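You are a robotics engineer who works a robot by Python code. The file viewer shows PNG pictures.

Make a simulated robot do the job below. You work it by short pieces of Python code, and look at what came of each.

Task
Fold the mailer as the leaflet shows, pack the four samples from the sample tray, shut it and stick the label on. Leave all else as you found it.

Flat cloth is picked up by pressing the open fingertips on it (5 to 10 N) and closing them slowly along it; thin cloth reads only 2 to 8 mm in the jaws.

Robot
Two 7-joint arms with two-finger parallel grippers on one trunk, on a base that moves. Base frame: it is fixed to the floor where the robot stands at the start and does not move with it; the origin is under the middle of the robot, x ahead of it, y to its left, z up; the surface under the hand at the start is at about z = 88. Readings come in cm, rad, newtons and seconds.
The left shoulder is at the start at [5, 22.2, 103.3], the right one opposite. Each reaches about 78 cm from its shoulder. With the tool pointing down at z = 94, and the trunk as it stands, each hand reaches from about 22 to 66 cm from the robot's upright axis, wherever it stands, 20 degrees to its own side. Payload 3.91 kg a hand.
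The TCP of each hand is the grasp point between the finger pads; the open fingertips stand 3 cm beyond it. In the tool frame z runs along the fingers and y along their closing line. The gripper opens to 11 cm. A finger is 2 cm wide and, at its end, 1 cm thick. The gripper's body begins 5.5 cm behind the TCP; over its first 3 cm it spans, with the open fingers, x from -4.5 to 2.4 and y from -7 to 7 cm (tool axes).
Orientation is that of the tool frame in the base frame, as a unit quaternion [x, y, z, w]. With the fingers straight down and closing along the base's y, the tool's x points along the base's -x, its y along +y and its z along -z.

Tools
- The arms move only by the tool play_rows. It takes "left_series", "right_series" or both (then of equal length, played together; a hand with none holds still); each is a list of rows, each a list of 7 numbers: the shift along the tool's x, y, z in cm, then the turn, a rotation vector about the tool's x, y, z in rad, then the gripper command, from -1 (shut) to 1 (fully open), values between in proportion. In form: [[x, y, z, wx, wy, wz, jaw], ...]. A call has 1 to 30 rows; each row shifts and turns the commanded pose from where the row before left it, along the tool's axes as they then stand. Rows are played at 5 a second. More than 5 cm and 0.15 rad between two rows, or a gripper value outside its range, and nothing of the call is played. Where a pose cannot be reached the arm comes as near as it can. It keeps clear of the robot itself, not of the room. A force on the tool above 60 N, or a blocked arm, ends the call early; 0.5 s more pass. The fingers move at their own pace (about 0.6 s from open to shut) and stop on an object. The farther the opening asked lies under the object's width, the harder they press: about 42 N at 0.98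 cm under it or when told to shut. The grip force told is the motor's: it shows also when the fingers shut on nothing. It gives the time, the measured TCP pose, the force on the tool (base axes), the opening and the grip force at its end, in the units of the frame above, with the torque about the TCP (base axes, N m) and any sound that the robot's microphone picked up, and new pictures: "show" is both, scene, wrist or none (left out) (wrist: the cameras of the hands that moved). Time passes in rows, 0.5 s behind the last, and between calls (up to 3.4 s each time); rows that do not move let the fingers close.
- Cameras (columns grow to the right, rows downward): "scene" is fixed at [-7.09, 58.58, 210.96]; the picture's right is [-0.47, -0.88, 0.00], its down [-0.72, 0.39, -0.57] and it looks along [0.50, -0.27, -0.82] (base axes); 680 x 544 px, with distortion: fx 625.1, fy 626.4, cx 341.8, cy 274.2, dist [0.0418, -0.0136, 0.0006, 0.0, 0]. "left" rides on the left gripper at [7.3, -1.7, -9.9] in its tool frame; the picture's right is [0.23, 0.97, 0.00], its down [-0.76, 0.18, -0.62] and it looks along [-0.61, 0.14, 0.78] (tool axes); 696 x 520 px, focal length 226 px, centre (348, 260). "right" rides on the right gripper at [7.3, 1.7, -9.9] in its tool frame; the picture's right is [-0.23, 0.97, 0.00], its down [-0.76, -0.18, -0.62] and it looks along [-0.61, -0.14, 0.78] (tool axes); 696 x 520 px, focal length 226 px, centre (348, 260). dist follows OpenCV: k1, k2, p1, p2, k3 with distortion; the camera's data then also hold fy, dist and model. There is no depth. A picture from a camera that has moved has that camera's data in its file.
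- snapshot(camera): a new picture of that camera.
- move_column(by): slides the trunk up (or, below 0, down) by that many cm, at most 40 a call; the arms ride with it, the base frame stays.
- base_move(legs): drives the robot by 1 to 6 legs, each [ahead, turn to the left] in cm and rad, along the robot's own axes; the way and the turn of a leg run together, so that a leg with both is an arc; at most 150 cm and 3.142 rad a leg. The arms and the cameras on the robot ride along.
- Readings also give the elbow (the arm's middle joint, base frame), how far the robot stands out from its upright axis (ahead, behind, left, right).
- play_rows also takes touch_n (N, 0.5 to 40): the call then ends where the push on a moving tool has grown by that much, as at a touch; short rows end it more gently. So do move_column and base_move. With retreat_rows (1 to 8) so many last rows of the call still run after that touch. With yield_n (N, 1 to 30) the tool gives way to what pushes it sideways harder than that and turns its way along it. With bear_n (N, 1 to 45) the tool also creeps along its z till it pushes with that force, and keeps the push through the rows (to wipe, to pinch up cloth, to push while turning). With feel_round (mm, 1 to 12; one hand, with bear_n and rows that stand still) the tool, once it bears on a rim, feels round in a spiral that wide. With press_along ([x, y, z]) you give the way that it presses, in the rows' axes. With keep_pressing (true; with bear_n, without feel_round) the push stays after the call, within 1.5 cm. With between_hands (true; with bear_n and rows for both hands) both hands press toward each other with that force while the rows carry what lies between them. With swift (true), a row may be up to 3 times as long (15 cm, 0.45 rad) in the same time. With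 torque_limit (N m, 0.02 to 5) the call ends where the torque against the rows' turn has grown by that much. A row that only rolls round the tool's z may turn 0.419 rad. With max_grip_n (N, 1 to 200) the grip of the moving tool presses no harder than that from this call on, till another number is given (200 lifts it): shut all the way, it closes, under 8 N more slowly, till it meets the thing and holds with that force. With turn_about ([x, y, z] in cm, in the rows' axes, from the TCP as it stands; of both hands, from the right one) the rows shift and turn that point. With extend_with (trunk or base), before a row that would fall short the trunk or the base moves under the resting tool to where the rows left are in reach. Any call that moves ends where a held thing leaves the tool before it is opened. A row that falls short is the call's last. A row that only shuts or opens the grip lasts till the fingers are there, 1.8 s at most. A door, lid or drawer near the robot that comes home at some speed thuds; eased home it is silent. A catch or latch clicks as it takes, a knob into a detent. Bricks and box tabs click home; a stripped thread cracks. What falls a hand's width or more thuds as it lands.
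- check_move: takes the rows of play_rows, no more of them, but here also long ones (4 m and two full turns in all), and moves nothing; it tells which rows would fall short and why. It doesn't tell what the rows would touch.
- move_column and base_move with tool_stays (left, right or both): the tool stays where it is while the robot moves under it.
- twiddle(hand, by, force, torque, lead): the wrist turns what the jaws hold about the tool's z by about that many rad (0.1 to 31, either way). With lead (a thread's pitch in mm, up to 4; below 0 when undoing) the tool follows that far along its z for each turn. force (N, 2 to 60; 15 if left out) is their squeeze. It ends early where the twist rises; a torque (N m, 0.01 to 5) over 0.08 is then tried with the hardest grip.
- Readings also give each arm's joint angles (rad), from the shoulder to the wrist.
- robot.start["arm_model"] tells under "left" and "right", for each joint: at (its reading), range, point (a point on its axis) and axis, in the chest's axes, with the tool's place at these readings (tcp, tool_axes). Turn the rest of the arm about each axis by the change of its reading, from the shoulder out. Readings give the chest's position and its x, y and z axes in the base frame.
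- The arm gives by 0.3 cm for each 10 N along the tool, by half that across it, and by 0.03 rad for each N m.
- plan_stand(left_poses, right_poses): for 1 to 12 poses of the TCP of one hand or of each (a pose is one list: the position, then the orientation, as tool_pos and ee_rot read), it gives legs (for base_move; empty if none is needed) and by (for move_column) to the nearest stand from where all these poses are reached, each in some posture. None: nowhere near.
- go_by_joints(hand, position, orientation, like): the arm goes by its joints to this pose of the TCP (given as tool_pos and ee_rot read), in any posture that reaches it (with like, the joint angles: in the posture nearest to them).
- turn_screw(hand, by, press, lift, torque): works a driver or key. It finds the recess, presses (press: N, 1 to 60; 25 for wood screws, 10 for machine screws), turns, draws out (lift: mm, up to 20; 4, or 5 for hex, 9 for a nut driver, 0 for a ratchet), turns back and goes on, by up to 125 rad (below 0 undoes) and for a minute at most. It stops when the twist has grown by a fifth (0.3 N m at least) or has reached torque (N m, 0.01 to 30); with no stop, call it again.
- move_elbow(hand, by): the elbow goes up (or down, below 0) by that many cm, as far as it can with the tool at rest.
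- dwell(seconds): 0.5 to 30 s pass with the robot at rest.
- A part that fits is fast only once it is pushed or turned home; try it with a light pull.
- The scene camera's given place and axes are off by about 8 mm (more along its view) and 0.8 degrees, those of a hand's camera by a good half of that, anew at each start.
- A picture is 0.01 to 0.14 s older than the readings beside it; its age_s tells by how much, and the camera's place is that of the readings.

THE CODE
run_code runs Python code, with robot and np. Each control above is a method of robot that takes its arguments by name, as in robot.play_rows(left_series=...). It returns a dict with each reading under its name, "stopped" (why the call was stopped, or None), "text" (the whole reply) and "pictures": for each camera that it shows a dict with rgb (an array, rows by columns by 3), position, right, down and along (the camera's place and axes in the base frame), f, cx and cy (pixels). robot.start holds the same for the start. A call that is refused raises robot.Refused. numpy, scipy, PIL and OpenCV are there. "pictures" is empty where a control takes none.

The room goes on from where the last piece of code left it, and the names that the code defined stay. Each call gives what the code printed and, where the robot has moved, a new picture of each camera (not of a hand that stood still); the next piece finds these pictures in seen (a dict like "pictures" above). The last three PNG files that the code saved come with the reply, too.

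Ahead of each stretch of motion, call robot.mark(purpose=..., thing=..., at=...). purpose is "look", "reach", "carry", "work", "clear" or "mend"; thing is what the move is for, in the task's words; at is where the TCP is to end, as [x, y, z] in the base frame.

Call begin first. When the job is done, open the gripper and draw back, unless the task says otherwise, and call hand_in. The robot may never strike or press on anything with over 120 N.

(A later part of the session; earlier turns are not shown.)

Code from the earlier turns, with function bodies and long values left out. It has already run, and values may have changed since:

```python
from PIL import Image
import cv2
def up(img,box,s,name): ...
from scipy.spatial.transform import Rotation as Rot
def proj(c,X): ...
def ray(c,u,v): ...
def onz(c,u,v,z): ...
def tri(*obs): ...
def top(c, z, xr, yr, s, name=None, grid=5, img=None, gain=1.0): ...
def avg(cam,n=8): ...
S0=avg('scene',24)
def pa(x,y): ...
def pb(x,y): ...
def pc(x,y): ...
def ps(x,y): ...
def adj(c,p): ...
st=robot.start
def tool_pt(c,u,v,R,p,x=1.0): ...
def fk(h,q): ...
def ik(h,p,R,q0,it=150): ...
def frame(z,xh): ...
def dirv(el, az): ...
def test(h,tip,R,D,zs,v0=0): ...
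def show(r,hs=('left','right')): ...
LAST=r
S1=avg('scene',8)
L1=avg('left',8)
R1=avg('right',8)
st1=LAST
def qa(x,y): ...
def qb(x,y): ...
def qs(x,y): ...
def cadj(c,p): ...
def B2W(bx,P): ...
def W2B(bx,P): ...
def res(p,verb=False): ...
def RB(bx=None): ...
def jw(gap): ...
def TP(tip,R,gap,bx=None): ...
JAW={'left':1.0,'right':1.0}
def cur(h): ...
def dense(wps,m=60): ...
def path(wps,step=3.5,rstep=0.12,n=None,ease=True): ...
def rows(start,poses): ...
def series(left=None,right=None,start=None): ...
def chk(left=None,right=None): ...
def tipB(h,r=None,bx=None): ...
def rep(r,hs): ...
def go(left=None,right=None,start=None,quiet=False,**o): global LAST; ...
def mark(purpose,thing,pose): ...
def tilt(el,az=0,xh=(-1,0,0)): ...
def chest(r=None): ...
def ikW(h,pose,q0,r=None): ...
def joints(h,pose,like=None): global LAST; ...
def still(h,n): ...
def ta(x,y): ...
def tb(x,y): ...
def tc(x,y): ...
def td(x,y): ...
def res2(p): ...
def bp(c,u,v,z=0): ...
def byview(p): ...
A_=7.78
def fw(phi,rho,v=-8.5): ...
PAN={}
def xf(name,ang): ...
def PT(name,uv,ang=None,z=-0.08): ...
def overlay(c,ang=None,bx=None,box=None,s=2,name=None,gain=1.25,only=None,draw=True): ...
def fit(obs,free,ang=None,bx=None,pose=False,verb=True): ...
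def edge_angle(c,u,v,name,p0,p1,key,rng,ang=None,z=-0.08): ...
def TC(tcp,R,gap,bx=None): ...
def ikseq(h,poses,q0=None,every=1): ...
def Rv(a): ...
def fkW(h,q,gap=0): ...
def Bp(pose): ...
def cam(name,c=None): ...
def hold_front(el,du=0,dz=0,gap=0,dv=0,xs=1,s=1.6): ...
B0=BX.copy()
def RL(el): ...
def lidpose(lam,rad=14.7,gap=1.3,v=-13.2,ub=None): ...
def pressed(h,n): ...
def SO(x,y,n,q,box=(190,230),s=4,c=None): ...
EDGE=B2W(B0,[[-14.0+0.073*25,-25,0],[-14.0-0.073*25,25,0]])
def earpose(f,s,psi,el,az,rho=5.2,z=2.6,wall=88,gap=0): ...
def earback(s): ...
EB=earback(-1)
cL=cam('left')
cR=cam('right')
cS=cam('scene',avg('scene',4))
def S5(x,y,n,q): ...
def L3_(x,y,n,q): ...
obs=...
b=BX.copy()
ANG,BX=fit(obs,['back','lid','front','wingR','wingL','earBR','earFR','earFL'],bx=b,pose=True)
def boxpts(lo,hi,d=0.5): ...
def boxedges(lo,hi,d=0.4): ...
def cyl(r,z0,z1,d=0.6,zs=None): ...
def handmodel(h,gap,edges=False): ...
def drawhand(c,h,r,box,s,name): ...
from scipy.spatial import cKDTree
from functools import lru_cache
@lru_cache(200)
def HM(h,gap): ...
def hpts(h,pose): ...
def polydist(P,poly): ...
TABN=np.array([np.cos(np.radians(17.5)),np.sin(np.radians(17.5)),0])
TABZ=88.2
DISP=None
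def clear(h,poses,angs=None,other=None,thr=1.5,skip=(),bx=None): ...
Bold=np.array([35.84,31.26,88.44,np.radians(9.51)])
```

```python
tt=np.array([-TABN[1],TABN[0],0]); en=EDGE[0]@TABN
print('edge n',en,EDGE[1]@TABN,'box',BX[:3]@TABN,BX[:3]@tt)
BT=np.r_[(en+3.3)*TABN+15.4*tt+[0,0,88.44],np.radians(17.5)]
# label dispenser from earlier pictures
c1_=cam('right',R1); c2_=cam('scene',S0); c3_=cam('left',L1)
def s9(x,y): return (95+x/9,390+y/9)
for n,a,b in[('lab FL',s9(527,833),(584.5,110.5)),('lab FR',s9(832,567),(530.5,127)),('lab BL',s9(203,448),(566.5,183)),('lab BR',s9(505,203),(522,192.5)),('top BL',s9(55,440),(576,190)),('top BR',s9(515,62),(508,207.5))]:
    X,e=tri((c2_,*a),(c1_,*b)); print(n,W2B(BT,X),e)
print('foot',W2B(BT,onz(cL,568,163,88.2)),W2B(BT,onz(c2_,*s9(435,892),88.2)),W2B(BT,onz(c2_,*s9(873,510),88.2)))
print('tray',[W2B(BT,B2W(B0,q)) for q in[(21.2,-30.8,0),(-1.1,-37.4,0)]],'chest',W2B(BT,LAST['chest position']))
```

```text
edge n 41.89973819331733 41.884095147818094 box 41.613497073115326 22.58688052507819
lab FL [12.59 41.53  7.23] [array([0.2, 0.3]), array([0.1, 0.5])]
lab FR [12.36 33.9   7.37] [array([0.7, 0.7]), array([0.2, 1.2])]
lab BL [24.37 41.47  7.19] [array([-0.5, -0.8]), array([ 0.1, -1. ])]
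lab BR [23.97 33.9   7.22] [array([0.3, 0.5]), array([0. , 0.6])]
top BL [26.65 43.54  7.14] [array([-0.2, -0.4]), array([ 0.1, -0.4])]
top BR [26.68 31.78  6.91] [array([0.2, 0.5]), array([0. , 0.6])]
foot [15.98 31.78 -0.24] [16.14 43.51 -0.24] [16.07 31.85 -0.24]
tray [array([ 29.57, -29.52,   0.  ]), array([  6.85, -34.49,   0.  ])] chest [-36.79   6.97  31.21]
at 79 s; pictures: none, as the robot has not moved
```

```python
DISP=cKDTree(B2W(BT,np.vstack([boxpts((16,31.8,-0.2),(26.7,43.6,7.1)),boxpts((12.4,33.9,7.1),(24.2,41.5,7.3))])))
ANG.update(back=91,lid=-1.5,front=84,wingR=0,wingL=0,earBR=31,earFR=0,earFL=0)
def UPF(el,az,roll=0): return frame(dirv(el,az),(0,0,1))@Rot.from_euler('z',roll,degrees=True).as_matrix()
out=TP((7.5,-22.5,8.5),UPF(46,68),0,BT)
Rw=[cur('right'),TP((6.6,-21,5.0),Bp(cur('right'))[1],0),out]
pr_=path(Rw,step=2.5)
clear('right',pr_,thr=2)
# the slide
hB=W2B(BX,cur('left')[0]); RhB=RB().T@cur('left')[1]
def slide(t):
    yaw=BX[3]+(BT[3]-BX[3])*t; hw=B2W(BX,hB)*(1-t)+B2W(BT,hB)*t
    b=np.r_[0,0,0,yaw]; b[:3]=hw-B2W(b,hB); return b
for t in(0,.25,.5,.75,1): clear('right',[out],bx=slide(t),thr=3)
def earpose(f,s,psi,el,az,roll=0,rho=5.2,z=2.6,wall=90,gap=0,bx=None):
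    ps_=np.radians(psi); e=np.array([-f*np.sin(ps_),s*np.cos(ps_),0]); m=np.array([f*np.cos(ps_),s*np.sin(ps_),0])
    R=UPF(el,-s*az,-s*roll)
    sup=abs(R[:,0]@m)*1.0+abs(R[:,1]@m)*1.0
    c=np.array([f*(A_+z/np.tan(np.radians(wall))),s*11.58,z])
    return TP(c+rho*e+(sup+0.13)*m,R,gap,bx)
def mind(h,pose,angs,bx,ear):
    best=(99,None)
    H=hpts(h,pose)
    for a in angs:
        ang=dict(ANG,**a)
        for n in('back','lid','tuck','wingL','wingR','front','earFR','earBR','earFL','earBL'):
            R,t=xf(n,ang)
            for k,Pw in H.items():
                if k=='finger' and n==ear: continue
                d=polydist((W2B(bx,Pw[::3])-t)@R,PAN[n][3]).min()
                if d<best[0]: best=(d,k+'-'+n)
    return best
for psi in(20,45,70,100,136):
    for el in(40,48,56):
        print(psi,el,[(az,'%.1f %s'%mind('right',earpose(1,-1,psi,el,az,bx=BT),[dict(earBR=max(psi,31),back=97 if psi<100 else 91,lid=0,wingR=3)],BT,'earBR')) for az in(20,35,50,65)])
```

```text
right clearance (cm,row): {'finger-earBR': (0.7, 0)}
right clearance (cm,row): {}
right clearance (cm,row): {}
right clearance (cm,row): {}
right clearance (cm,row): {}
right clearance (cm,row): {}
20 40 [(20, '1.8 camera-wingR'), (35, '2.2 camera-wingR'), (50, '2.7 camera-wingR'), (65, '3.2 camera-wingR')]
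20 48 [(20, '0.7 camera-wingR'), (35, '1.2 camera-wingR'), (50, '1.6 camera-wingR'), (65, '2.0 camera-wingR')]
20 56 [(20, '0.5 camera-wingR'), (35, '1.0 camera-wingR'), (50, '1.3 camera-wingR'), (65, '1.5 camera-wingR')]
45 40 [(20, '1.4 body-earFR'), (35, '1.9 body-earFR'), (50, '2.9 body-earFR'), (65, '2.7 camera-wingR')]
45 48 [(20, '1.2 camera-wingR'), (35, '1.1 camera-wingR'), (50, '0.8 camera-wingR'), (65, '0.7 camera-wingR')]
45 56 [(20, '-0.0 camera-wingR'), (35, '-0.0 camera-wingR'), (50, '0.0 camera-wingR'), (65, '-0.1 camera-wingR')]
70 40 [(20, '-0.0 body-earFR'), (35, '0.6 body-earFR'), (50, '1.3 body-earFR'), (65, '2.3 camera-wingR')]
70 48 [(20, '1.3 body-earFR'), (35, '1.8 body-earFR'), (50, '1.2 camera-wingR'), (65, '0.4 camera-wingR')]
70 56 [(20, '0.5 camera-wingR'), (35, '-0.0 camera-wingR'), (50, '-0.1 camera-wingR'), (65, '-0.1 camera-wingR')]
100 40 [(20, '-0.1 body-earFR'), (35, '-0.0 body-earFR'), (50, '0.4 body-earFR'), (65, '1.4 body-earFR')]
100 48 [(20, '0.6 body-earFR'), (35, '0.9 body-front'), (50, '1.1 body-earFR'), (65, '1.9 body-earFR')]
100 56 [(20, '1.8 body-earFR'), (35, '2.0 body-front'), (50, '1.6 camera-wingR'), (65, '1.1 body-wingR')]
136 40 [(20, '-0.1 body-front'), (35, '0.4 body-earFR'), (50, '1.0 body-front'), (65, '0.8 body-wingR')]
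136 48 [(20, '1.0 body-front'), (35, '1.7 body-front'), (50, '1.6 body-wingR'), (65, '-0.1 body-wingR')]
136 56 [(20, '2.4 body-front'), (35, '1.5 camera-wingR'), (50, '0.8 camera-wingR'), (65, '-0.1 body-wingR')]
at 79 s; pictures: none, as the robot has not moved
```

```python
import itertools,time
t0_=time.time()
RES={}
for psi in(20,45,70,100,136):
    L=[]
    for el,az,roll in itertools.product((40,50,60,70),(0,20,40,60,80),(0,45,90,135,180,-135,-90,-45)):
        pose=earpose(1,-1,psi,el,az,roll,z=3.2,bx=BT)
        d,w=mind('right',pose,[dict(earBR=max(psi,31),back=97 if psi<100 else 91,lid=0,wingR=3)],BT,'earBR')
        zl=min(P[:,2].min() for k,P in hpts('right',pose).items() if k!='finger')-88.44
        L.append((round(min(d,zl),1),el,az,roll,w))
    RES[psi]=L; print(psi,sorted(L,reverse=True)[:8])
print(time.time()-t0_)
```

```text
20 [(np.float64(3.7), 40, 80, 0, 'camera-wingR'), (np.float64(3.4), 40, 80, 180, 'body-wingR'), (np.float64(3.4), 40, 80, -45, 'camera-wingR'), (np.float64(3.1), 40, 60, 180, 'body-wingR'), (np.float64(3.0), 40, 80, 135, 'body-wingR'), (np.float64(3.0), 40, 60, 0, 'camera-wingR'), (np.float64(2.9), 40, 60, -45, 'camera-wingR'), (np.float64(2.9), 40, 40, -45, 'camera-wingR')]
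45 [(np.float64(3.7), 40, 60, 45, 'body-wingR'), (np.float64(3.7), 40, 40, 45, 'knuckle-earBR'), (np.float64(3.6), 40, 80, 45, 'body-wingR'), (np.float64(3.4), 40, 60, 180, 'body-wingR'), (np.float64(3.3), 40, 60, -135, 'body-wingR'), (np.float64(3.1), 40, 80, 180, 'body-wingR'), (np.float64(2.9), 40, 80, -135, 'body-wingR'), (np.float64(2.8), 50, 40, 45, 'body-wingR')]
70 [(np.float64(3.8), 50, 40, 45, 'body-earFR'), (np.float64(3.7), 40, 80, 45, 'finger-back'), (np.float64(3.7), 40, 60, 45, 'finger-back'), (np.float64(3.6), 50, 60, 45, 'camera-wingR'), (np.float64(3.0), 50, 80, 45, 'body-wingR'), (np.float64(3.0), 40, 60, -135, 'camera-earFR'), (np.float64(2.8), 60, 40, 45, 'camera-wingR'), (np.float64(2.6), 40, 40, 45, 'body-earFR')]
100 [(np.float64(3.7), 60, 40, -135, 'body-wingR'), (np.float64(3.4), 70, 0, 180, 'body-wingR'), (np.float64(3.2), 40, 60, -90, 'body-earFR'), (np.float64(3.0), 60, 40, 180, 'body-front'), (np.float64(3.0), 60, 20, -135, 'body-earFR'), (np.float64(3.0), 50, 60, 90, 'body-wingR'), (np.float64(3.0), 50, 60, -90, 'body-wingR'), (np.float64(2.9), 60, 20, 180, 'camera-earFR')]
136 [(np.float64(3.4), 60, 20, -135, 'camera-front'), (np.float64(3.1), 60, 40, -135, 'body-wingR'), (np.float64(2.9), 70, 0, 180, 'body-wingR'), (np.float64(2.9), 40, 60, 90, 'body-earFR'), (np.float64(2.4), 60, 0, 180, 'camera-front'), (np.float64(2.4), 40, 60, -90, 'body-wingR'), (np.float64(2.3), 60, 20, 180, 'camera-front'), (np.float64(2.3), 50, 60, 90, 'body-lid')]
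8.964174747467041
at 79 s; pictures: none, as the robot has not moved
```

```python
out=TP((8.0,-22.5,8.0),UPF(42,76,5),0,BT)
Rw=[cur('right'),TP((6.6,-21,5.0),Bp(cur('right'))[1],0),out]
pr_=path(Rw,step=2.5)
o=clear('right',pr_,thr=2)
mark('mend','right hand (draw it clear of the mailer)',out)
r=go(right=pr_)
assert not r['stopped']
ts=[0.04,0.14,0.27,0.41,0.55,0.69,0.82,0.93,1.0]
pl_=[cur('left')]*3+[(B2W(slide(t),hB),RB(slide(t))@RhB,JAW['left']) for t in ts]
mark('mend','mailer (slide it square to the table)',pl_[-1])
rc=chk(pl_)
if 'every row' in rc['text']: r=go(left=pl_,bear_n=16)
BX=BT.copy()
cL=cam('left');cR=cam('right');cS=cam('scene')
overlay(cS,box=(200,250,450,510),s=4,name='a.png'); overlay(cR,s=2,name='b.png'); overlay(cL,s=2,name='c.png');
```

```text
right clearance (cm,row): {'finger-earBR': (0.7, 0)}
t 80.8 stopped: None
  right tipB [ 18.53 -25.87   7.91] z [-0.01  0.74 -0.67] x [0.08 0.67 0.74] F_B [ 0.78 -0.34  0.5 ] gap 0.0 g 32.1 q [ 1.15  1.16 -1.29  1.52 -0.93  1.14 -1.22]
  extra {"right joints allow a turn about the tool's z of": [4.363, -1.745], 'stops so far': '1, the hardest at 104 N'}
12 rows: every row is in reach
t 83.6 stopped: None
  left tipB [ 2.23 14.94 -0.16] z [-0.01  0.02 -1.  ] x [-0.34  0.94  0.02] F_B [-0.31  7.33 17.1 ] gap 7.49 g 0.1 q [ 1.43  0.85 -1.74  2.04  1.36 -1.39 -0.16]
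  extra {"left joints allow a turn about the tool's z of": [2.793, -3.142], 'stops so far': '1, the hardest at 104 N'}
at 84 s; pictures: scene, right, left, a.png, b.png, c.png
```

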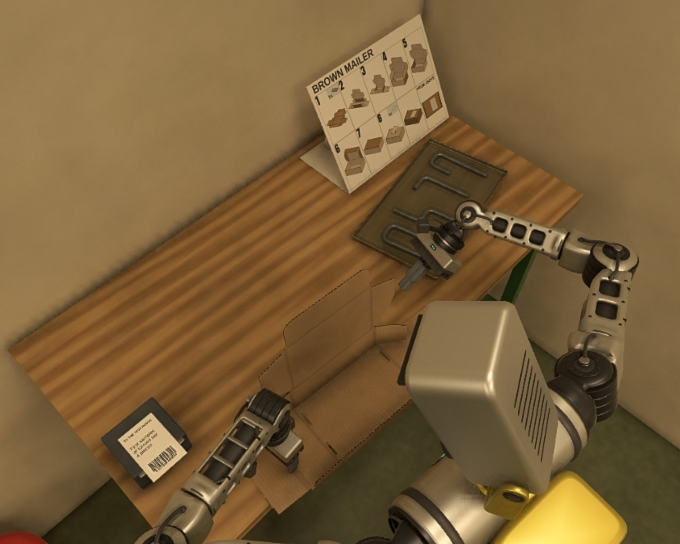

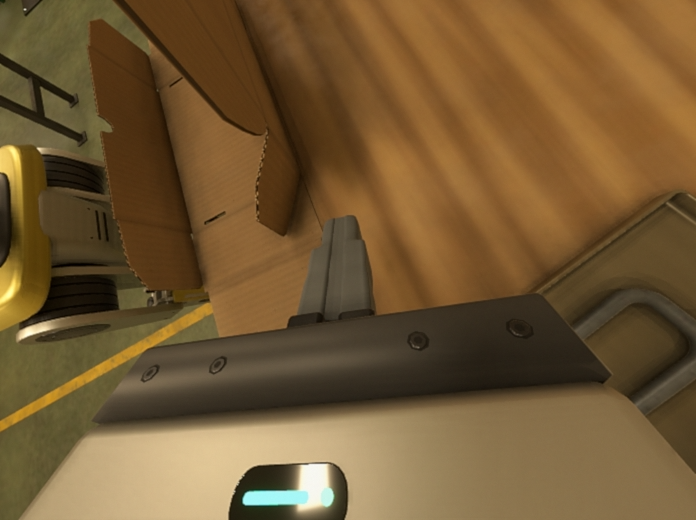

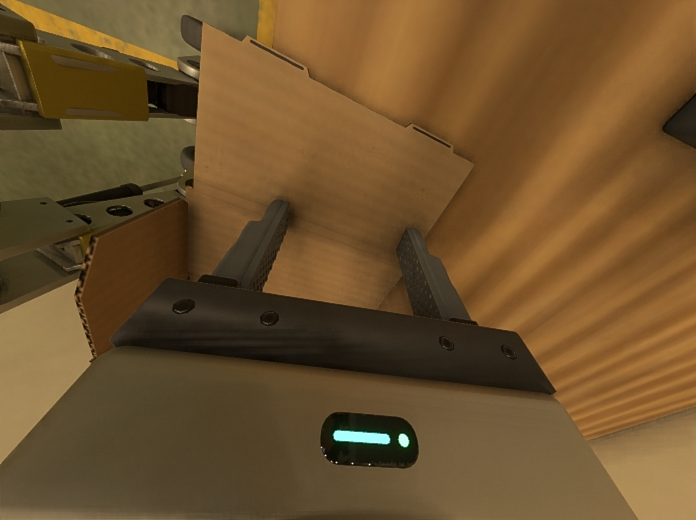

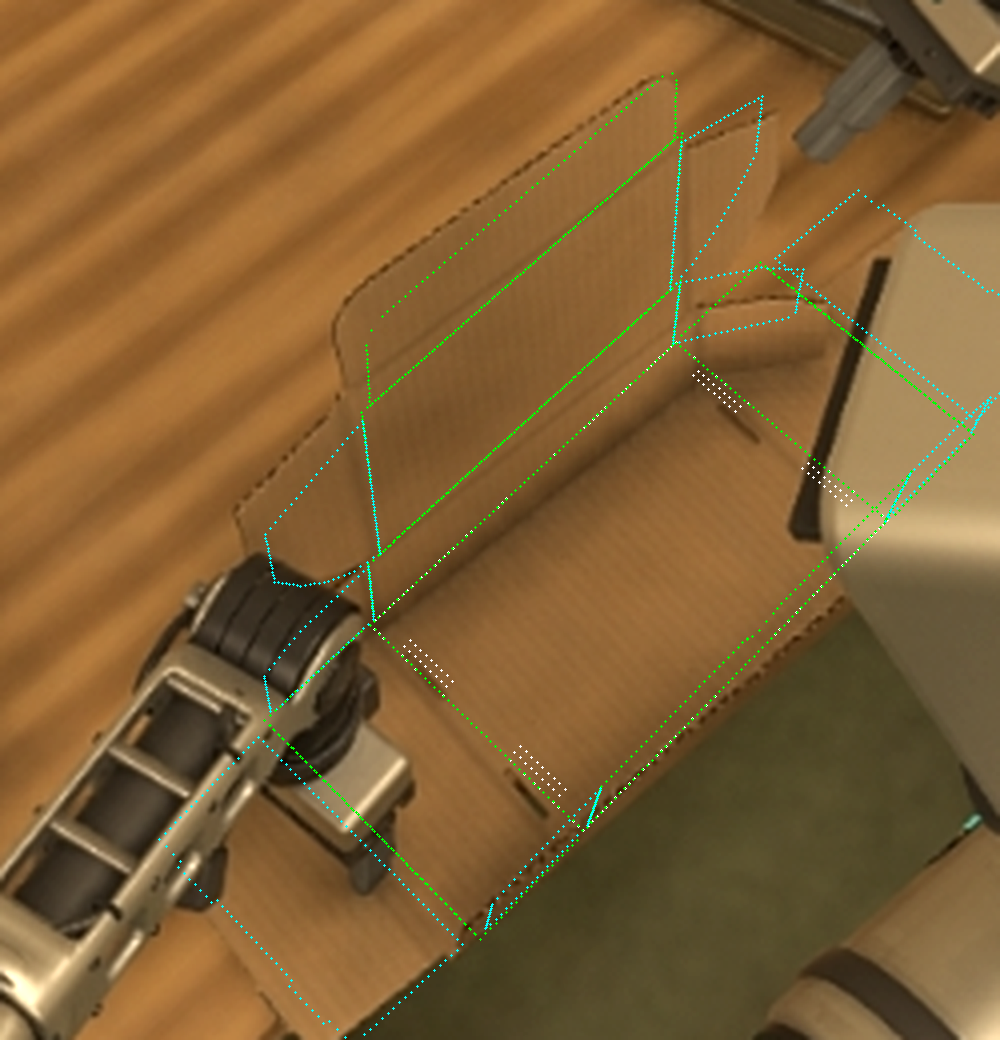

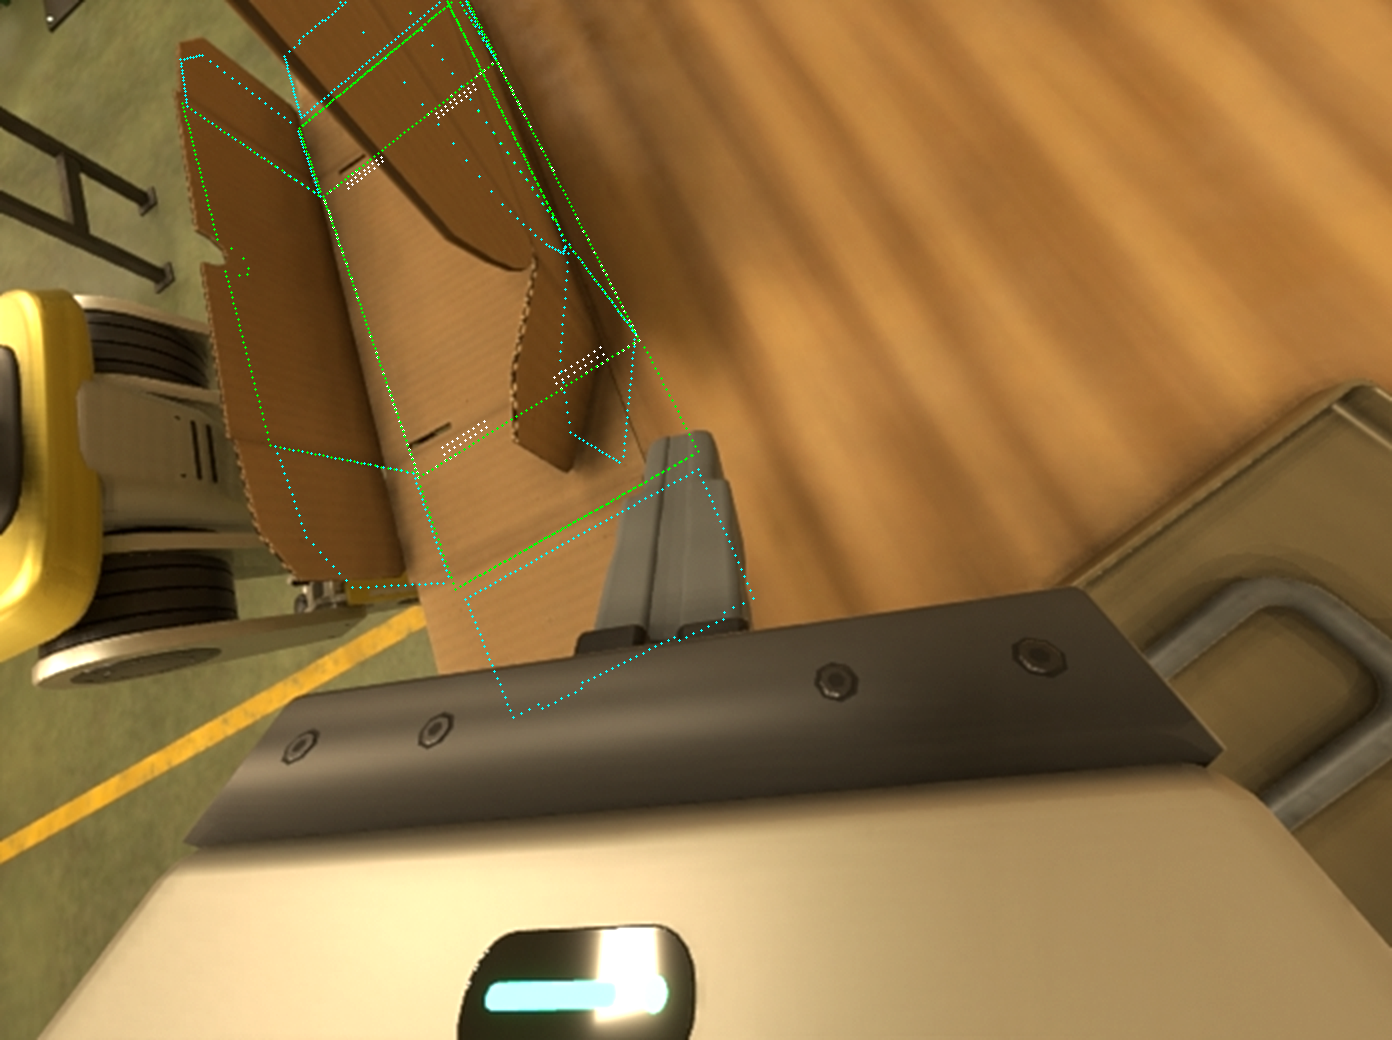

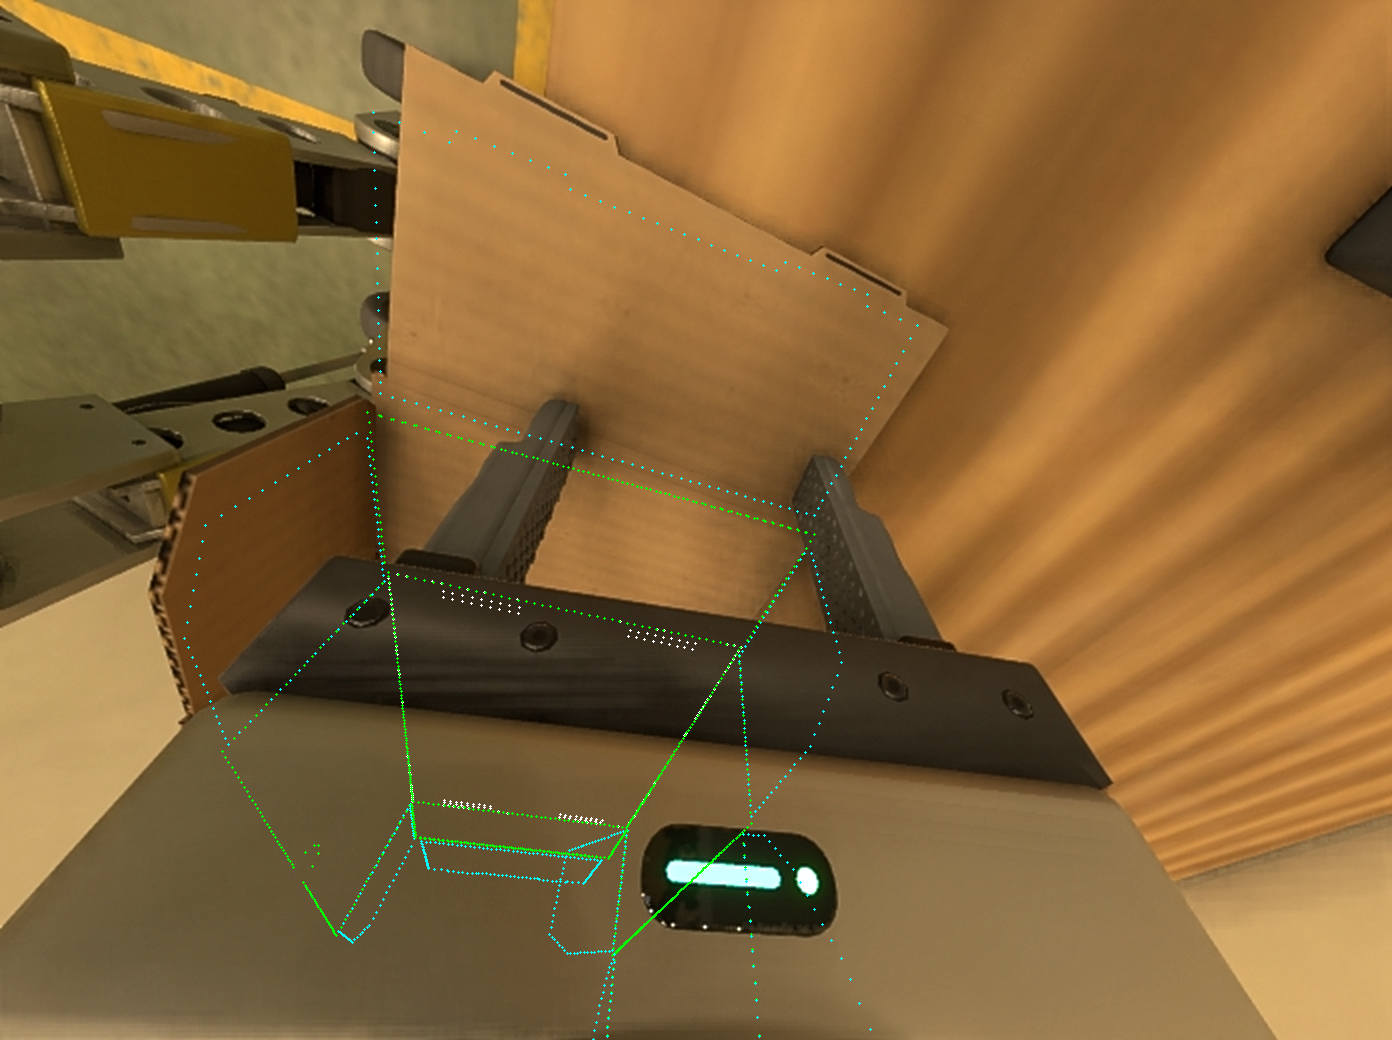

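```python
def SB(x,y,n,q): return SO(x,y,n,q,box=(200,250))
def H2(c,x,y,n,q): return (c,x/2,y/2,n,q)
obs=[H2(cL,405,43,'innL',(-7.05,26.9)),H2(cL,949,329,'innL',(7.05,26.9)),H2(cL,619,154,'innL',(-2.7,26.9)),H2(cL,811,256,'innL',(2.7,26.9)),H2(cL,186,476,'earFL',(-13.27,18.75)),
 SB(757,441,'base',(2.5,-11.19)),SB(720,407,'base',(5.65,-11.19)),SB(546,816,'base',(-5.65,11.19)),SB(506,770,'base',(-2.5,11.19)),SB(233,513,'wingL',(26.8,17.05)),SB(778,113,'wingR',(26.8,-17.05)),SB(694,308,'back',(15.08,-11.3)),SB(338,394,'lid',(29.7,10.5)),
 H2(cR,409,446,'base',(-5.65,-11.19)),H2(cR,450,426,'base',(-2.5,-11.19)),H2(cR,340,172,'base',(-5.65,11.19)),H2(cR,515,440,'earBR',(13.27,-18.75)),H2(cR,570,472,'earBR',(8.3,-18.75)),H2(cR,533,262,'back',(15.0,-11.5)),H2(cR,199,235,'front',(-15.04,1.1)),H2(cR,204,264,'front',(-15.04,-1.1)),H2(cR,230,438,'front',(-15.04,-11.58))]
b=BT.copy(); b[3]-=0.09
ANG,BX=fit(obs,['back','lid','front','wingR','earBR'],bx=b,pose=True)
print(tipB('left'),tipB('right'),'edge',W2B(BX,EDGE),'chest',W2B(BX,LAST['chest position']))
clear('left',[cur('left')],dict(back=97,lid=0),thr=2.5)
for psi in(-8,30,60,100,136):
    L=[]
    for el,az,roll in itertools.product((40,50,60),(60,80,100,120),(0,45,90)):
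        pose=earpose(-1,-1,psi,el,az,roll,z=3.0,wall=84)
        d,w=mind('right',pose,[dict(earFR=max(psi,0),earBR=90,front=88,back=91,lid=0,wingR=3)],BX,'earFR')
        zl=min(P[:,2].min() for k,P in hpts('right',pose).items() if k!='finger')-88.44
        c,A=chest(); dd=np.linalg.norm(A.T@(pose[0]-19*pose[1][:,2]-c)-[5,-22.2,0])
        if dd>25.5: L.append((round(float(min(d,zl)),1),el,az,roll,w,round(dd)))
    print(psi,sorted(L,reverse=True)[:9])
```

```text
{'back': np.float64(86.3), 'lid': np.float64(-2.9), 'front': np.float64(82.9), 'wingR': np.float64(5.3), 'earBR': np.float64(32.9)} [37.04 28.77 88.44  0.23] deg 13.23 res [[2.1, 1.5], [-1.2, -2.5], [-3.7, -1.6], [1.2, -0.4], [1.5, -2.0], [-0.1, -0.1], [-0.7, -1.1], [0.9, -0.1], [0.7, -0.1], [0.7, -0.5], [-0.3, 0.3], [-0.1, -0.8], [0.4, -0.5], [0.7, 1.5], [1.0, 0.1], [-0.2, 2.1], [0.0, 1.3], [-0.3, 0.5], [-0.3, -2.7], [-1.7, -1.8], [-1.6, 0.1], [-0.3, 1.3]]
[ 2.01 20.41 -0.16] [ 10.91 -22.62   7.97] edge [[ -0.41 -22.31   0.  ]
 [ -4.16  27.68   0.  ]] chest [-35.91   3.38  31.27]
left clearance (cm,row): {'finger-innL': (-0.1, 0), 'finger-outL': (-0.0, 0), 'finger-stripL': (-0.0, 0), 'finger-table': (0.1, 0), 'wrist-wingL': (0.3, 0), 'body-wingL': (0.9, 0), 'joint-wingL': (1.0, 0), 'finger-earBL': (1.3, 0), 'knuckle-earBL': (1.8, 0), 'body-earBL': (2.1, 0)}
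-8 [(4.0, 40, 80, 0, 'knuckle-earFR', 27), (3.6, 60, 100, 90, 'knuckle-earFR', 26), (3.6, 60, 100, 0, 'knuckle-earFR', 26), (3.6, 50, 100, 90, 'knuckle-earFR', 29), (3.5, 60, 100, 45, 'knuckle-earFR', 26), (3.5, 40, 80, 45, 'knuckle-earFR', 27), (3.4, 60, 120, 45, 'knuckle-earFR', 29), (3.4, 50, 100, 45, 'knuckle-earFR', 29), (3.4, 50, 100, 0, 'knuckle-earFR', 29)]
30 [(4.5, 50, 80, 90, 'finger-front', 28), (4.4, 50, 80, 45, 'finger-front', 28), (4.4, 40, 80, 0, 'finger-front', 30), (4.3, 60, 80, 90, 'finger-front', 26), (4.3, 60, 80, 45, 'finger-front', 26), (4.3, 50, 80, 0, 'finger-front', 28), (4.2, 60, 80, 0, 'finger-front', 26), (4.2, 50, 100, 90, 'knuckle-earFR', 32), (4.2, 50, 100, 45, 'knuckle-earFR', 32)]
60 [(4.3, 40, 100, 0, 'finger-front', 36), (4.2, 50, 100, 90, 'finger-front', 33), (4.2, 50, 100, 0, 'finger-front', 33), (4.2, 50, 80, 45, 'finger-front', 29), (4.1, 60, 100, 0, 'finger-front', 31), (4.1, 40, 80, 0, 'finger-front', 31), (4.0, 50, 80, 90, 'finger-front', 29), (4.0, 50, 80, 0, 'finger-front', 29), (4.0, 40, 60, 0, 'finger-front', 26)]
100 [(2.5, 40, 60, 0, 'finger-earBR', 26), (2.4, 40, 60, 45, 'finger-earBR', 26), (2.3, 40, 80, 0, 'finger-earBR', 31), (2.2, 50, 80, 45, 'finger-earBR', 29), (2.2, 50, 80, 0, 'finger-earBR', 29), (2.2, 40, 100, 90, 'finger-earBR', 36), (2.2, 40, 80, 45, 'finger-earBR', 31), (2.2, 40, 60, 90, 'finger-earBR', 26), (2.1, 60, 80, 90, 'finger-earBR', 29)]
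136 [(2.7, 50, 80, 90, 'body-front', 28), (2.7, 40, 80, 90, 'finger-front', 29), (2.5, 60, 80, 0, 'finger-front', 28), (2.4, 50, 80, 0, 'finger-front', 28), (2.3, 40, 80, 0, 'finger-front', 29), (2.2, 60, 100, 0, 'finger-earBR', 31), (2.1, 50, 80, 45, 'finger-front', 28), (2.1, 40, 80, 45, 'finger-front', 29), (2.0, 60, 80, 45, 'camera-wingR', 28)]
at 84 s; pictures: none, as the robot has not moved
```

```python
def psi_of(f,s,pose,bx=None):
    t=W2B(BX if bx is None else bx,pose[0]+3*pose[1][:,2]); d=t[:2]-[f*A_,s*11.58]
    return np.degrees(np.arctan2(-f*d[0],s*d[1])%(2*np.pi) if -f*d[0]>0 or s*d[1]<0 else np.arctan2(-f*d[0],s*d[1]))+14
def sweepB(s,start=18,end=137,wall=87):
    W=[(-8,40,80,5),(18,40,72,18),(45,40,62,45),(70,42,60,56),(100,43,58,72),(end,45,56,86)]
    return [earpose(1,s,p,el,az,ro,z=3.2,wall=wall) for p,el,az,ro in W if p>=start]
EB=sweepB(-1)
Rw=[cur('right'),TP((9.6,-20,4.6),UPF(41,76,10),0)]+EB
pB=path(Rw,step=1.4,rstep=0.11)
ret=[EB[-1],earpose(1,-1,112,44,58,80,z=3.2),earpose(1,-1,90,44,62,72,rho=5.8,z=3.2),TP((0.3,-16.5,3.4),UPF(45,70,62),0)]
pB2=path(ret,step=2.0)
for bk in(86,95): clear('right',pB,[dict(earBR=float(np.clip(psi_of(1,-1,q),33,137)),back=bk,lid=-2,wingR=5) for q in pB],thr=2.6)
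clear('right',pB2,[dict(earBR=float(np.clip(psi_of(1,-1,q),90,137)),back=88,lid=-2,wingR=5) for q in pB2],thr=2.6)
ikseq('right',pB+pB2,every=5)
chk(None,pB+pB2);
```

```text
right clearance (cm,row): {'finger-earBR': (-0.1, 14), 'finger-outR': (2.1, 13), 'finger-base': (2.2, 17), 'finger-table': (2.4, 13), 'finger-stripR': (2.6, 7)}
right clearance (cm,row): {'finger-earBR': (-0.1, 20), 'finger-outR': (2.1, 13), 'body-lid': (2.1, 20), 'body-wingR': (2.1, 20), 'finger-base': (2.2, 17), 'finger-table': (2.4, 13), 'finger-back': (2.5, 20), 'finger-stripR': (2.6, 7)}
right clearance (cm,row): {'finger-earBR': (0.3, 0), 'finger-outR': (2.2, 3), 'finger-base': (2.3, 2), 'finger-table': (2.5, 3)}
0 [ 1.06  1.15 -1.18  1.53 -0.98  1.15 -1.19] err 0.0 0.00 mg 0.86 elbowB [-20. -46.  25.] wristB [  8. -38.  22.] d 44.9
5 [ 0.8   1.16 -1.05  1.74 -1.12  0.9  -0.87] err 0.0 0.00 mg 0.77 elbowB [-22. -46.  23.] wristB [  4. -34.  18.] d 40.7
10 [ 0.66  1.26 -1.01  1.96 -1.28  0.67 -0.23] err 0.0 0.00 mg 0.55 elbowB [-25. -47.  23.] wristB [ -1. -32.  17.] d 36.0
15 [ 0.6   1.28 -1.01  2.19 -1.74  0.6   0.75] err 0.0 0.00 mg 0.33 elbowB [-26. -47.  23.] wristB [ -5. -27.  18.] d 30.4
20 [ 0.51  1.03 -0.86  2.23 -2.09  0.87  1.48] err 0.0 0.00 mg 0.28 elbowB [-23. -44.  17.] wristB [ -5. -21.  19.] d 29.4
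25 [ 0.56  1.31 -0.94  2.17 -1.54  0.69  0.56] err 0.0 0.00 mg 0.35 elbowB [-27. -48.  24.] wristB [ -5. -29.  19.] d 30.9
27 [ 0.54  1.37 -0.92  2.14 -1.37  0.72  0.27] err 0.0 0.00 mg 0.37 elbowB [-27. -48.  26.] wristB [ -5. -31.  19.] d 31.7
28 rows: every row is in reach
at 84 s; pictures: scene
```

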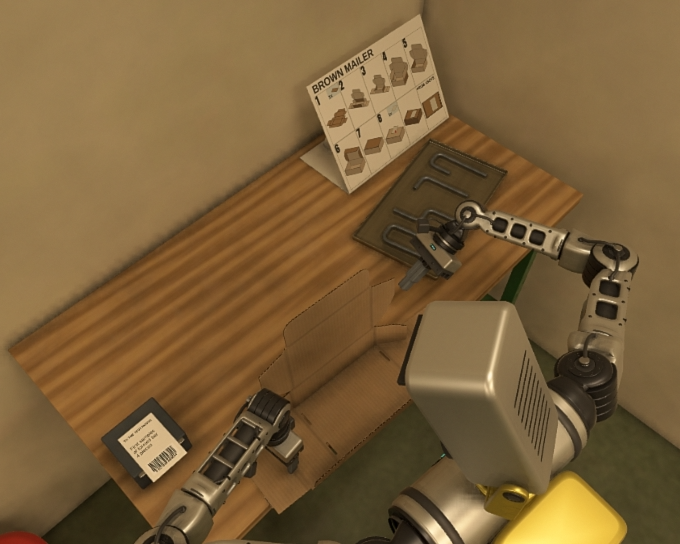

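```python
mark('work','left side flap of the mailer (hold it down)',cur('left'))
r=go(left=still('left',3),bear_n=28,keep_pressing=True)
mark('work','back right ear of the mailer',pB[-1])
r=go(right=pB,touch_n=8)
c1=cam('right')
if not r['stopped']:
    mark('clear','back right ear of the mailer',pB2[-1])
    r=go(right=pB2,start={'right':pB[-1]})
cR=cam('right');cS=cam('scene')
overlay(c1,dict(ANG,earBR=137),s=2,name='a.png',only=['ear','back','base']); overlay(cR,dict(ANG,earBR=90),s=2,name='b.png',only=['ear','back','base']);overlay(cS,dict(ANG,earBR=90),box=(290,270,440,420),s=6,name='c.png',only=['ear','back','base']);
```

```text
t 84.4 stopped: None
  left tipB [ 2.01 20.41 -0.17] z [-0.    0.02 -1.  ] x [-0.17  0.99  0.02] F_B [-0.57  8.04 29.  ] gap 7.49 g 0.1 q [ 1.42  0.85 -1.74  2.04  1.36 -1.39 -0.16]
  extra {'left_mean force': [-1.73, 7.83, 23.8], 'left_still pressing with': 28, 'right_mean force': [-0.16, -0.19, -0.08], "left joints allow a turn about the tool's z of": [2.793, -3.142], 'stops so far': '1, the hardest at 104 N'}
t 93.1 stopped: None
  right tipB [ 3.56 -8.56  3.26] z [ 0.39  0.58 -0.71] x [ 0.86 -0.51  0.05] F_B [ 0.08 -2.28  0.2 ] gap 0.0 g 32.6 q [ 1.11  1.15 -1.54  2.24 -2.11  0.61  1.7 ]
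  extra {'left_still pressing with': 28, "right joints allow a turn about the tool's z of": [1.396, -5.76], 'stops so far': '1, the hardest at 104 N'}
t 95.6 stopped: None
  right tipB [  0.44 -16.58   3.44] z [ 0.24  0.67 -0.7 ] x [0.94 0.01 0.33] F_B [-0.49  0.11 -0.3 ] gap 0.0 g 32.1 q [ 1.17  1.4  -1.6   2.13 -1.25  0.61  0.21]
  extra {'left_still pressing with': 28, "right joints allow a turn about the tool's z of": [2.793, -3.142], 'stops so far': '1, the hardest at 104 N'}
at 96 s; pictures: scene, right, a.png, b.png, c.png
```

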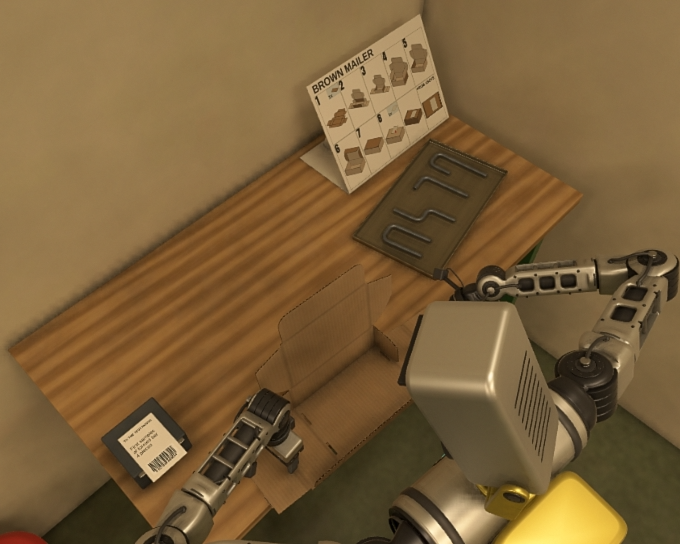

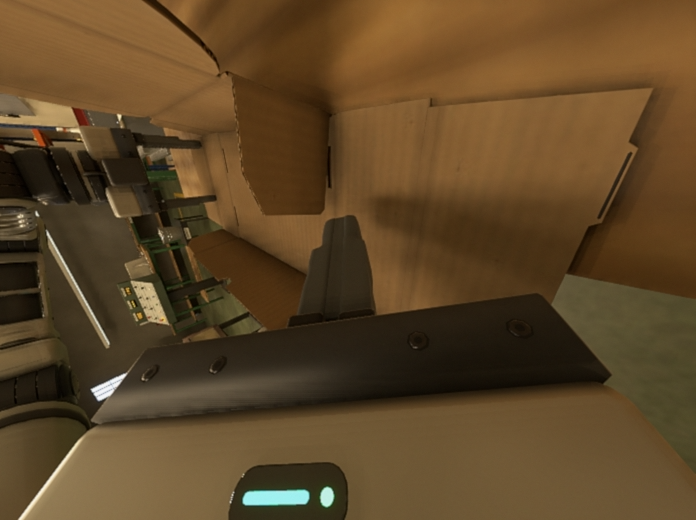

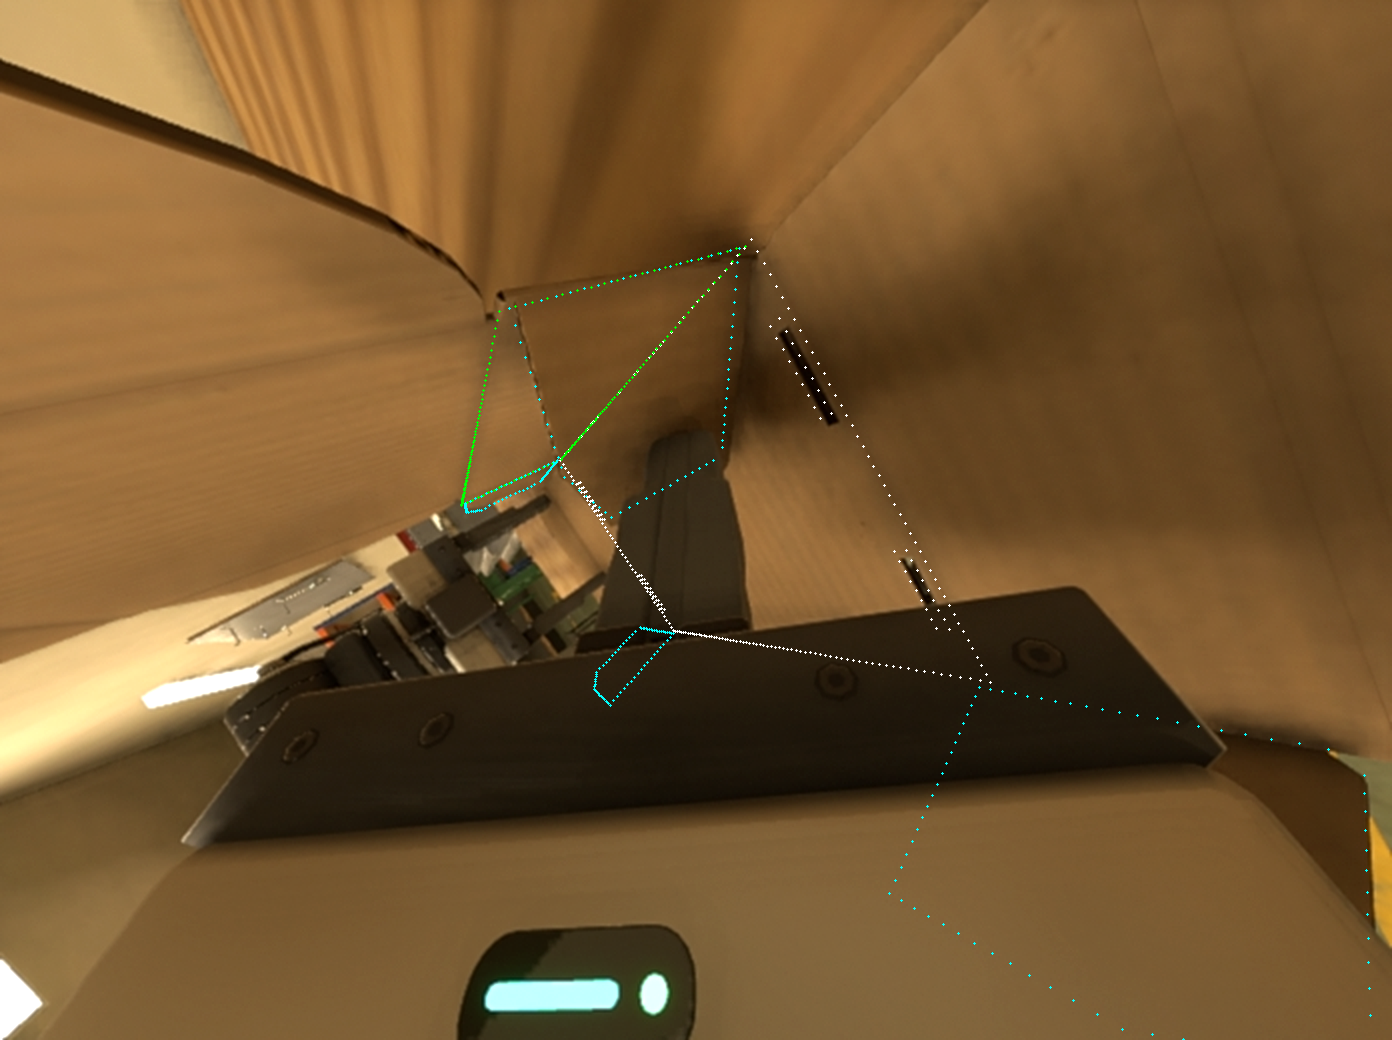

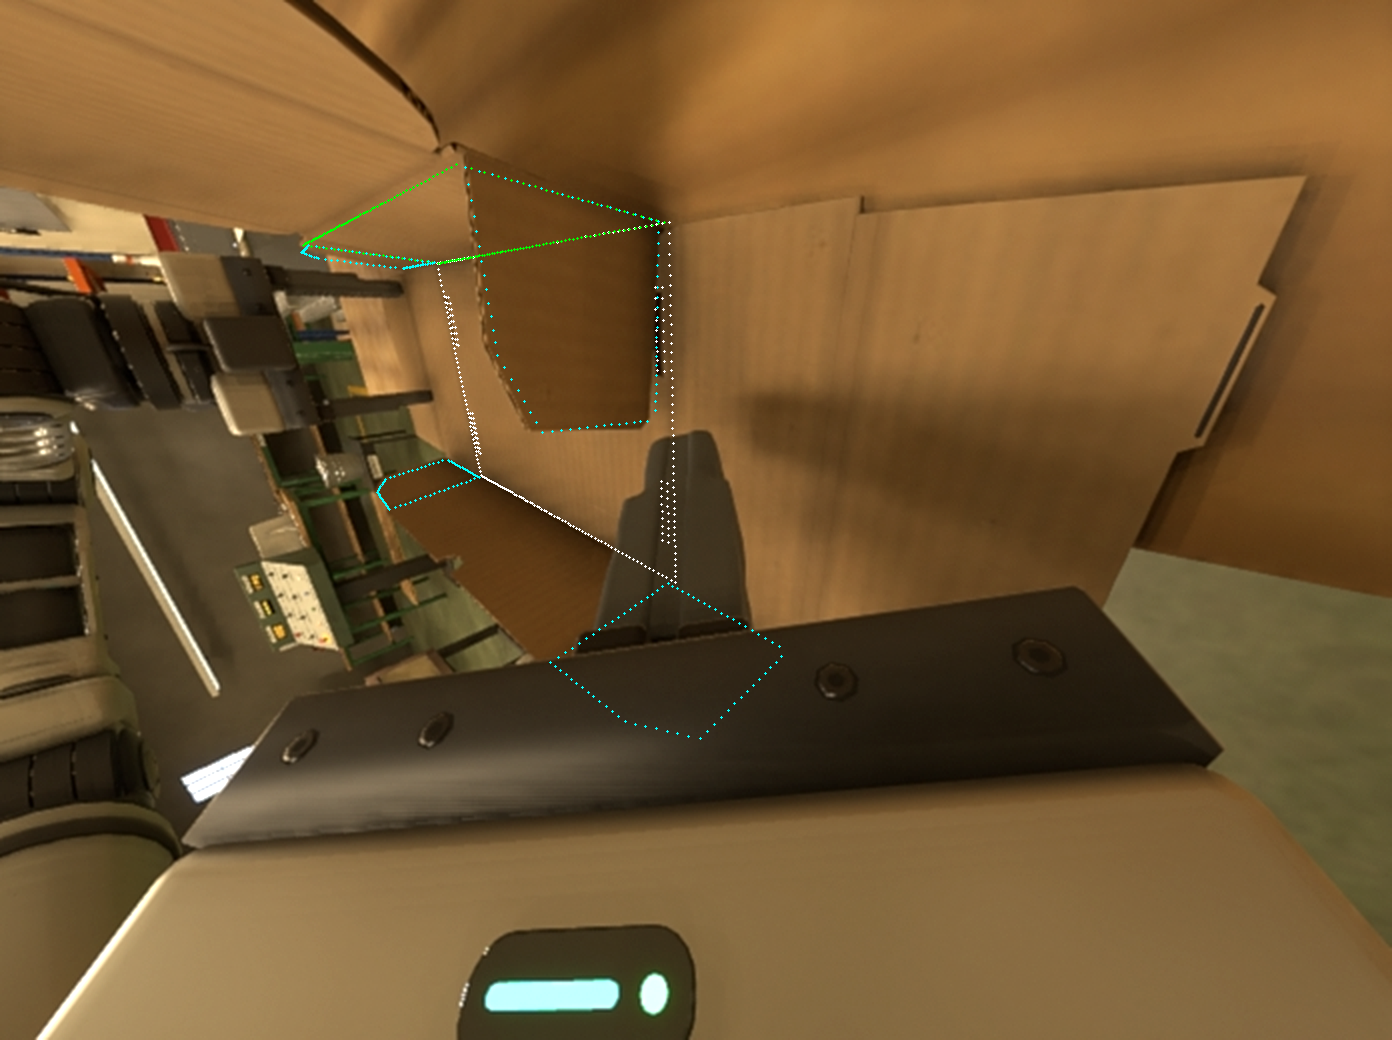

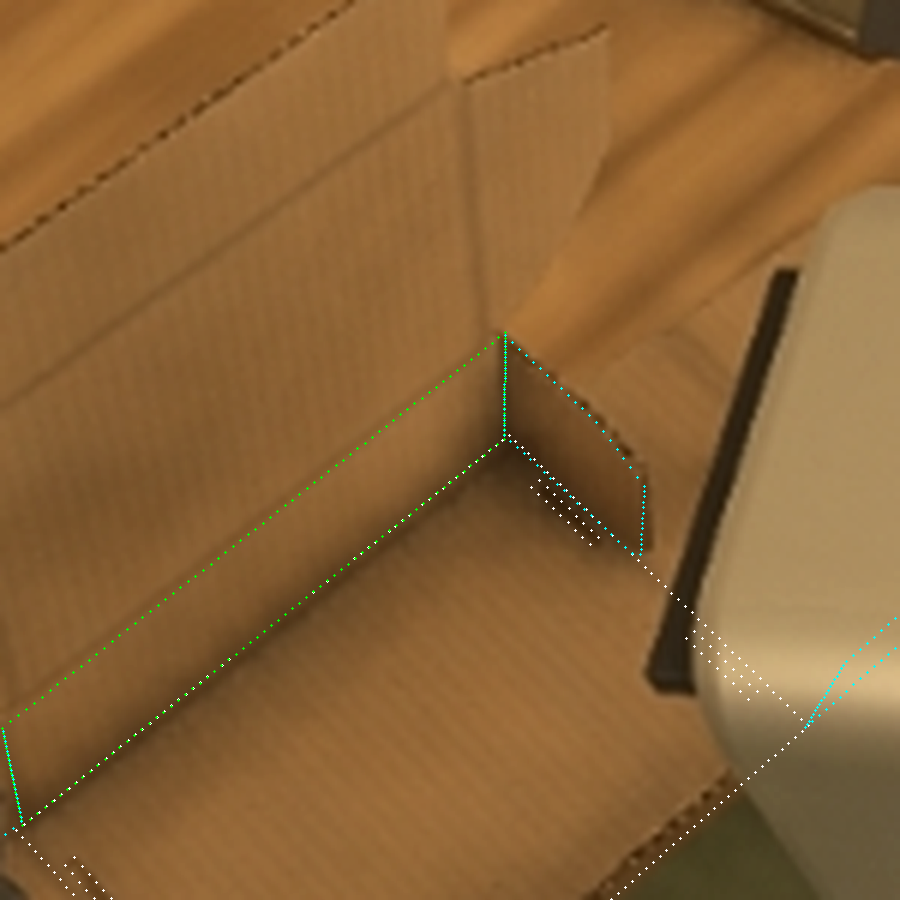

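```python
ANG.update(earBR=89,back=84,lid=-3)
def sweepF(s,end=138,wall=83):
    W=[(-10,50,96,55),(30,50,88,62),(60,48,84,70),(100,46,82,80),(end,45,82,86)]
    return [earpose(-1,s,p,el,az,ro,z=3.0,wall=wall) for p,el,az,ro in W]
EF=sweepF(-1)
app=[cur('right'),TP((-3.5,-20.3,3.6),UPF(47,80,58),0),TP((-8.2,-21.8,3.6),UPF(49,92,55),0),TP((-10.6,-20,3.3),UPF(50,96,55),0),EF[0]]
pA=path(app,step=2.4)
pF=path(EF,step=1.4,rstep=0.11,ease=False)
ret=[EF[-1],earpose(-1,-1,112,46,82,80,z=3.0,wall=83),earpose(-1,-1,90,47,84,72,rho=5.6,z=3.2,wall=83),TP((-3.0,-16.5,4.5),UPF(50,86,62),0)]
pF2=path(ret,step=2.0)
o1=clear('right',pA,thr=2.2)
o2=clear('right',pF,[dict(earFR=float(np.clip(psi_of(-1,-1,q),0,138)),front=87) for q in pF],thr=2.4)
o3=clear('right',pF2,[dict(earFR=float(np.clip(psi_of(-1,-1,q),90,138))) for q in pF2],thr=2.4)
ikseq('right',pA+pF+pF2,every=5)
chk(None,pA+pF+pF2);
```

```text
right clearance (cm,row): {'finger-earFR': (0.1, 8)}
right clearance (cm,row): {'finger-earFR': (-0.1, 9), 'finger-outR': (2.1, 4), 'finger-base': (2.2, 9)}
right clearance (cm,row): {'finger-earFR': (0.1, 0), 'finger-base': (2.1, 1), 'finger-outR': (2.2, 2), 'finger-earBR': (2.3, 2)}
0 [ 0.77  1.42 -1.16  2.12 -1.25  0.7   0.16] err 0.0 0.00 mg 0.39 elbowB [-27. -48.  27.] wristB [ -5. -32.  19.] d 32.0
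5 [ 0.35  1.63 -0.81  2.2  -1.03  0.92 -0.48] err 0.0 0.00 mg 0.32 elbowB [-31. -49.  32.] wristB [ -9. -35.  20.] d 30.2
10 [ 0.41  1.45 -0.81  2.24 -1.27  0.93 -0.08] err 0.0 0.00 mg 0.27 elbowB [-29. -48.  27.] wristB [ -8. -31.  20.] d 29.1
15 [ 0.6   1.28 -0.97  2.19 -1.42  0.86  0.51] err 0.0 0.00 mg 0.32 elbowB [-26. -47.  23.] wristB [ -5. -28.  19.] d 30.4
20 [ 0.64  1.23 -1.01  2.2  -1.49  0.85  0.64] err 0.0 0.00 mg 0.31 elbowB [-25. -47.  23.] wristB [ -5. -26.  19.] d 30.0
25 [ 0.67  1.36 -0.96  2.15 -1.28  0.98  0.09] err 0.0 0.00 mg 0.37 elbowB [-27. -48.  26.] wristB [ -4. -31.  21.] d 31.5
26 rows: every row is in reach
at 96 s; pictures: scene
```

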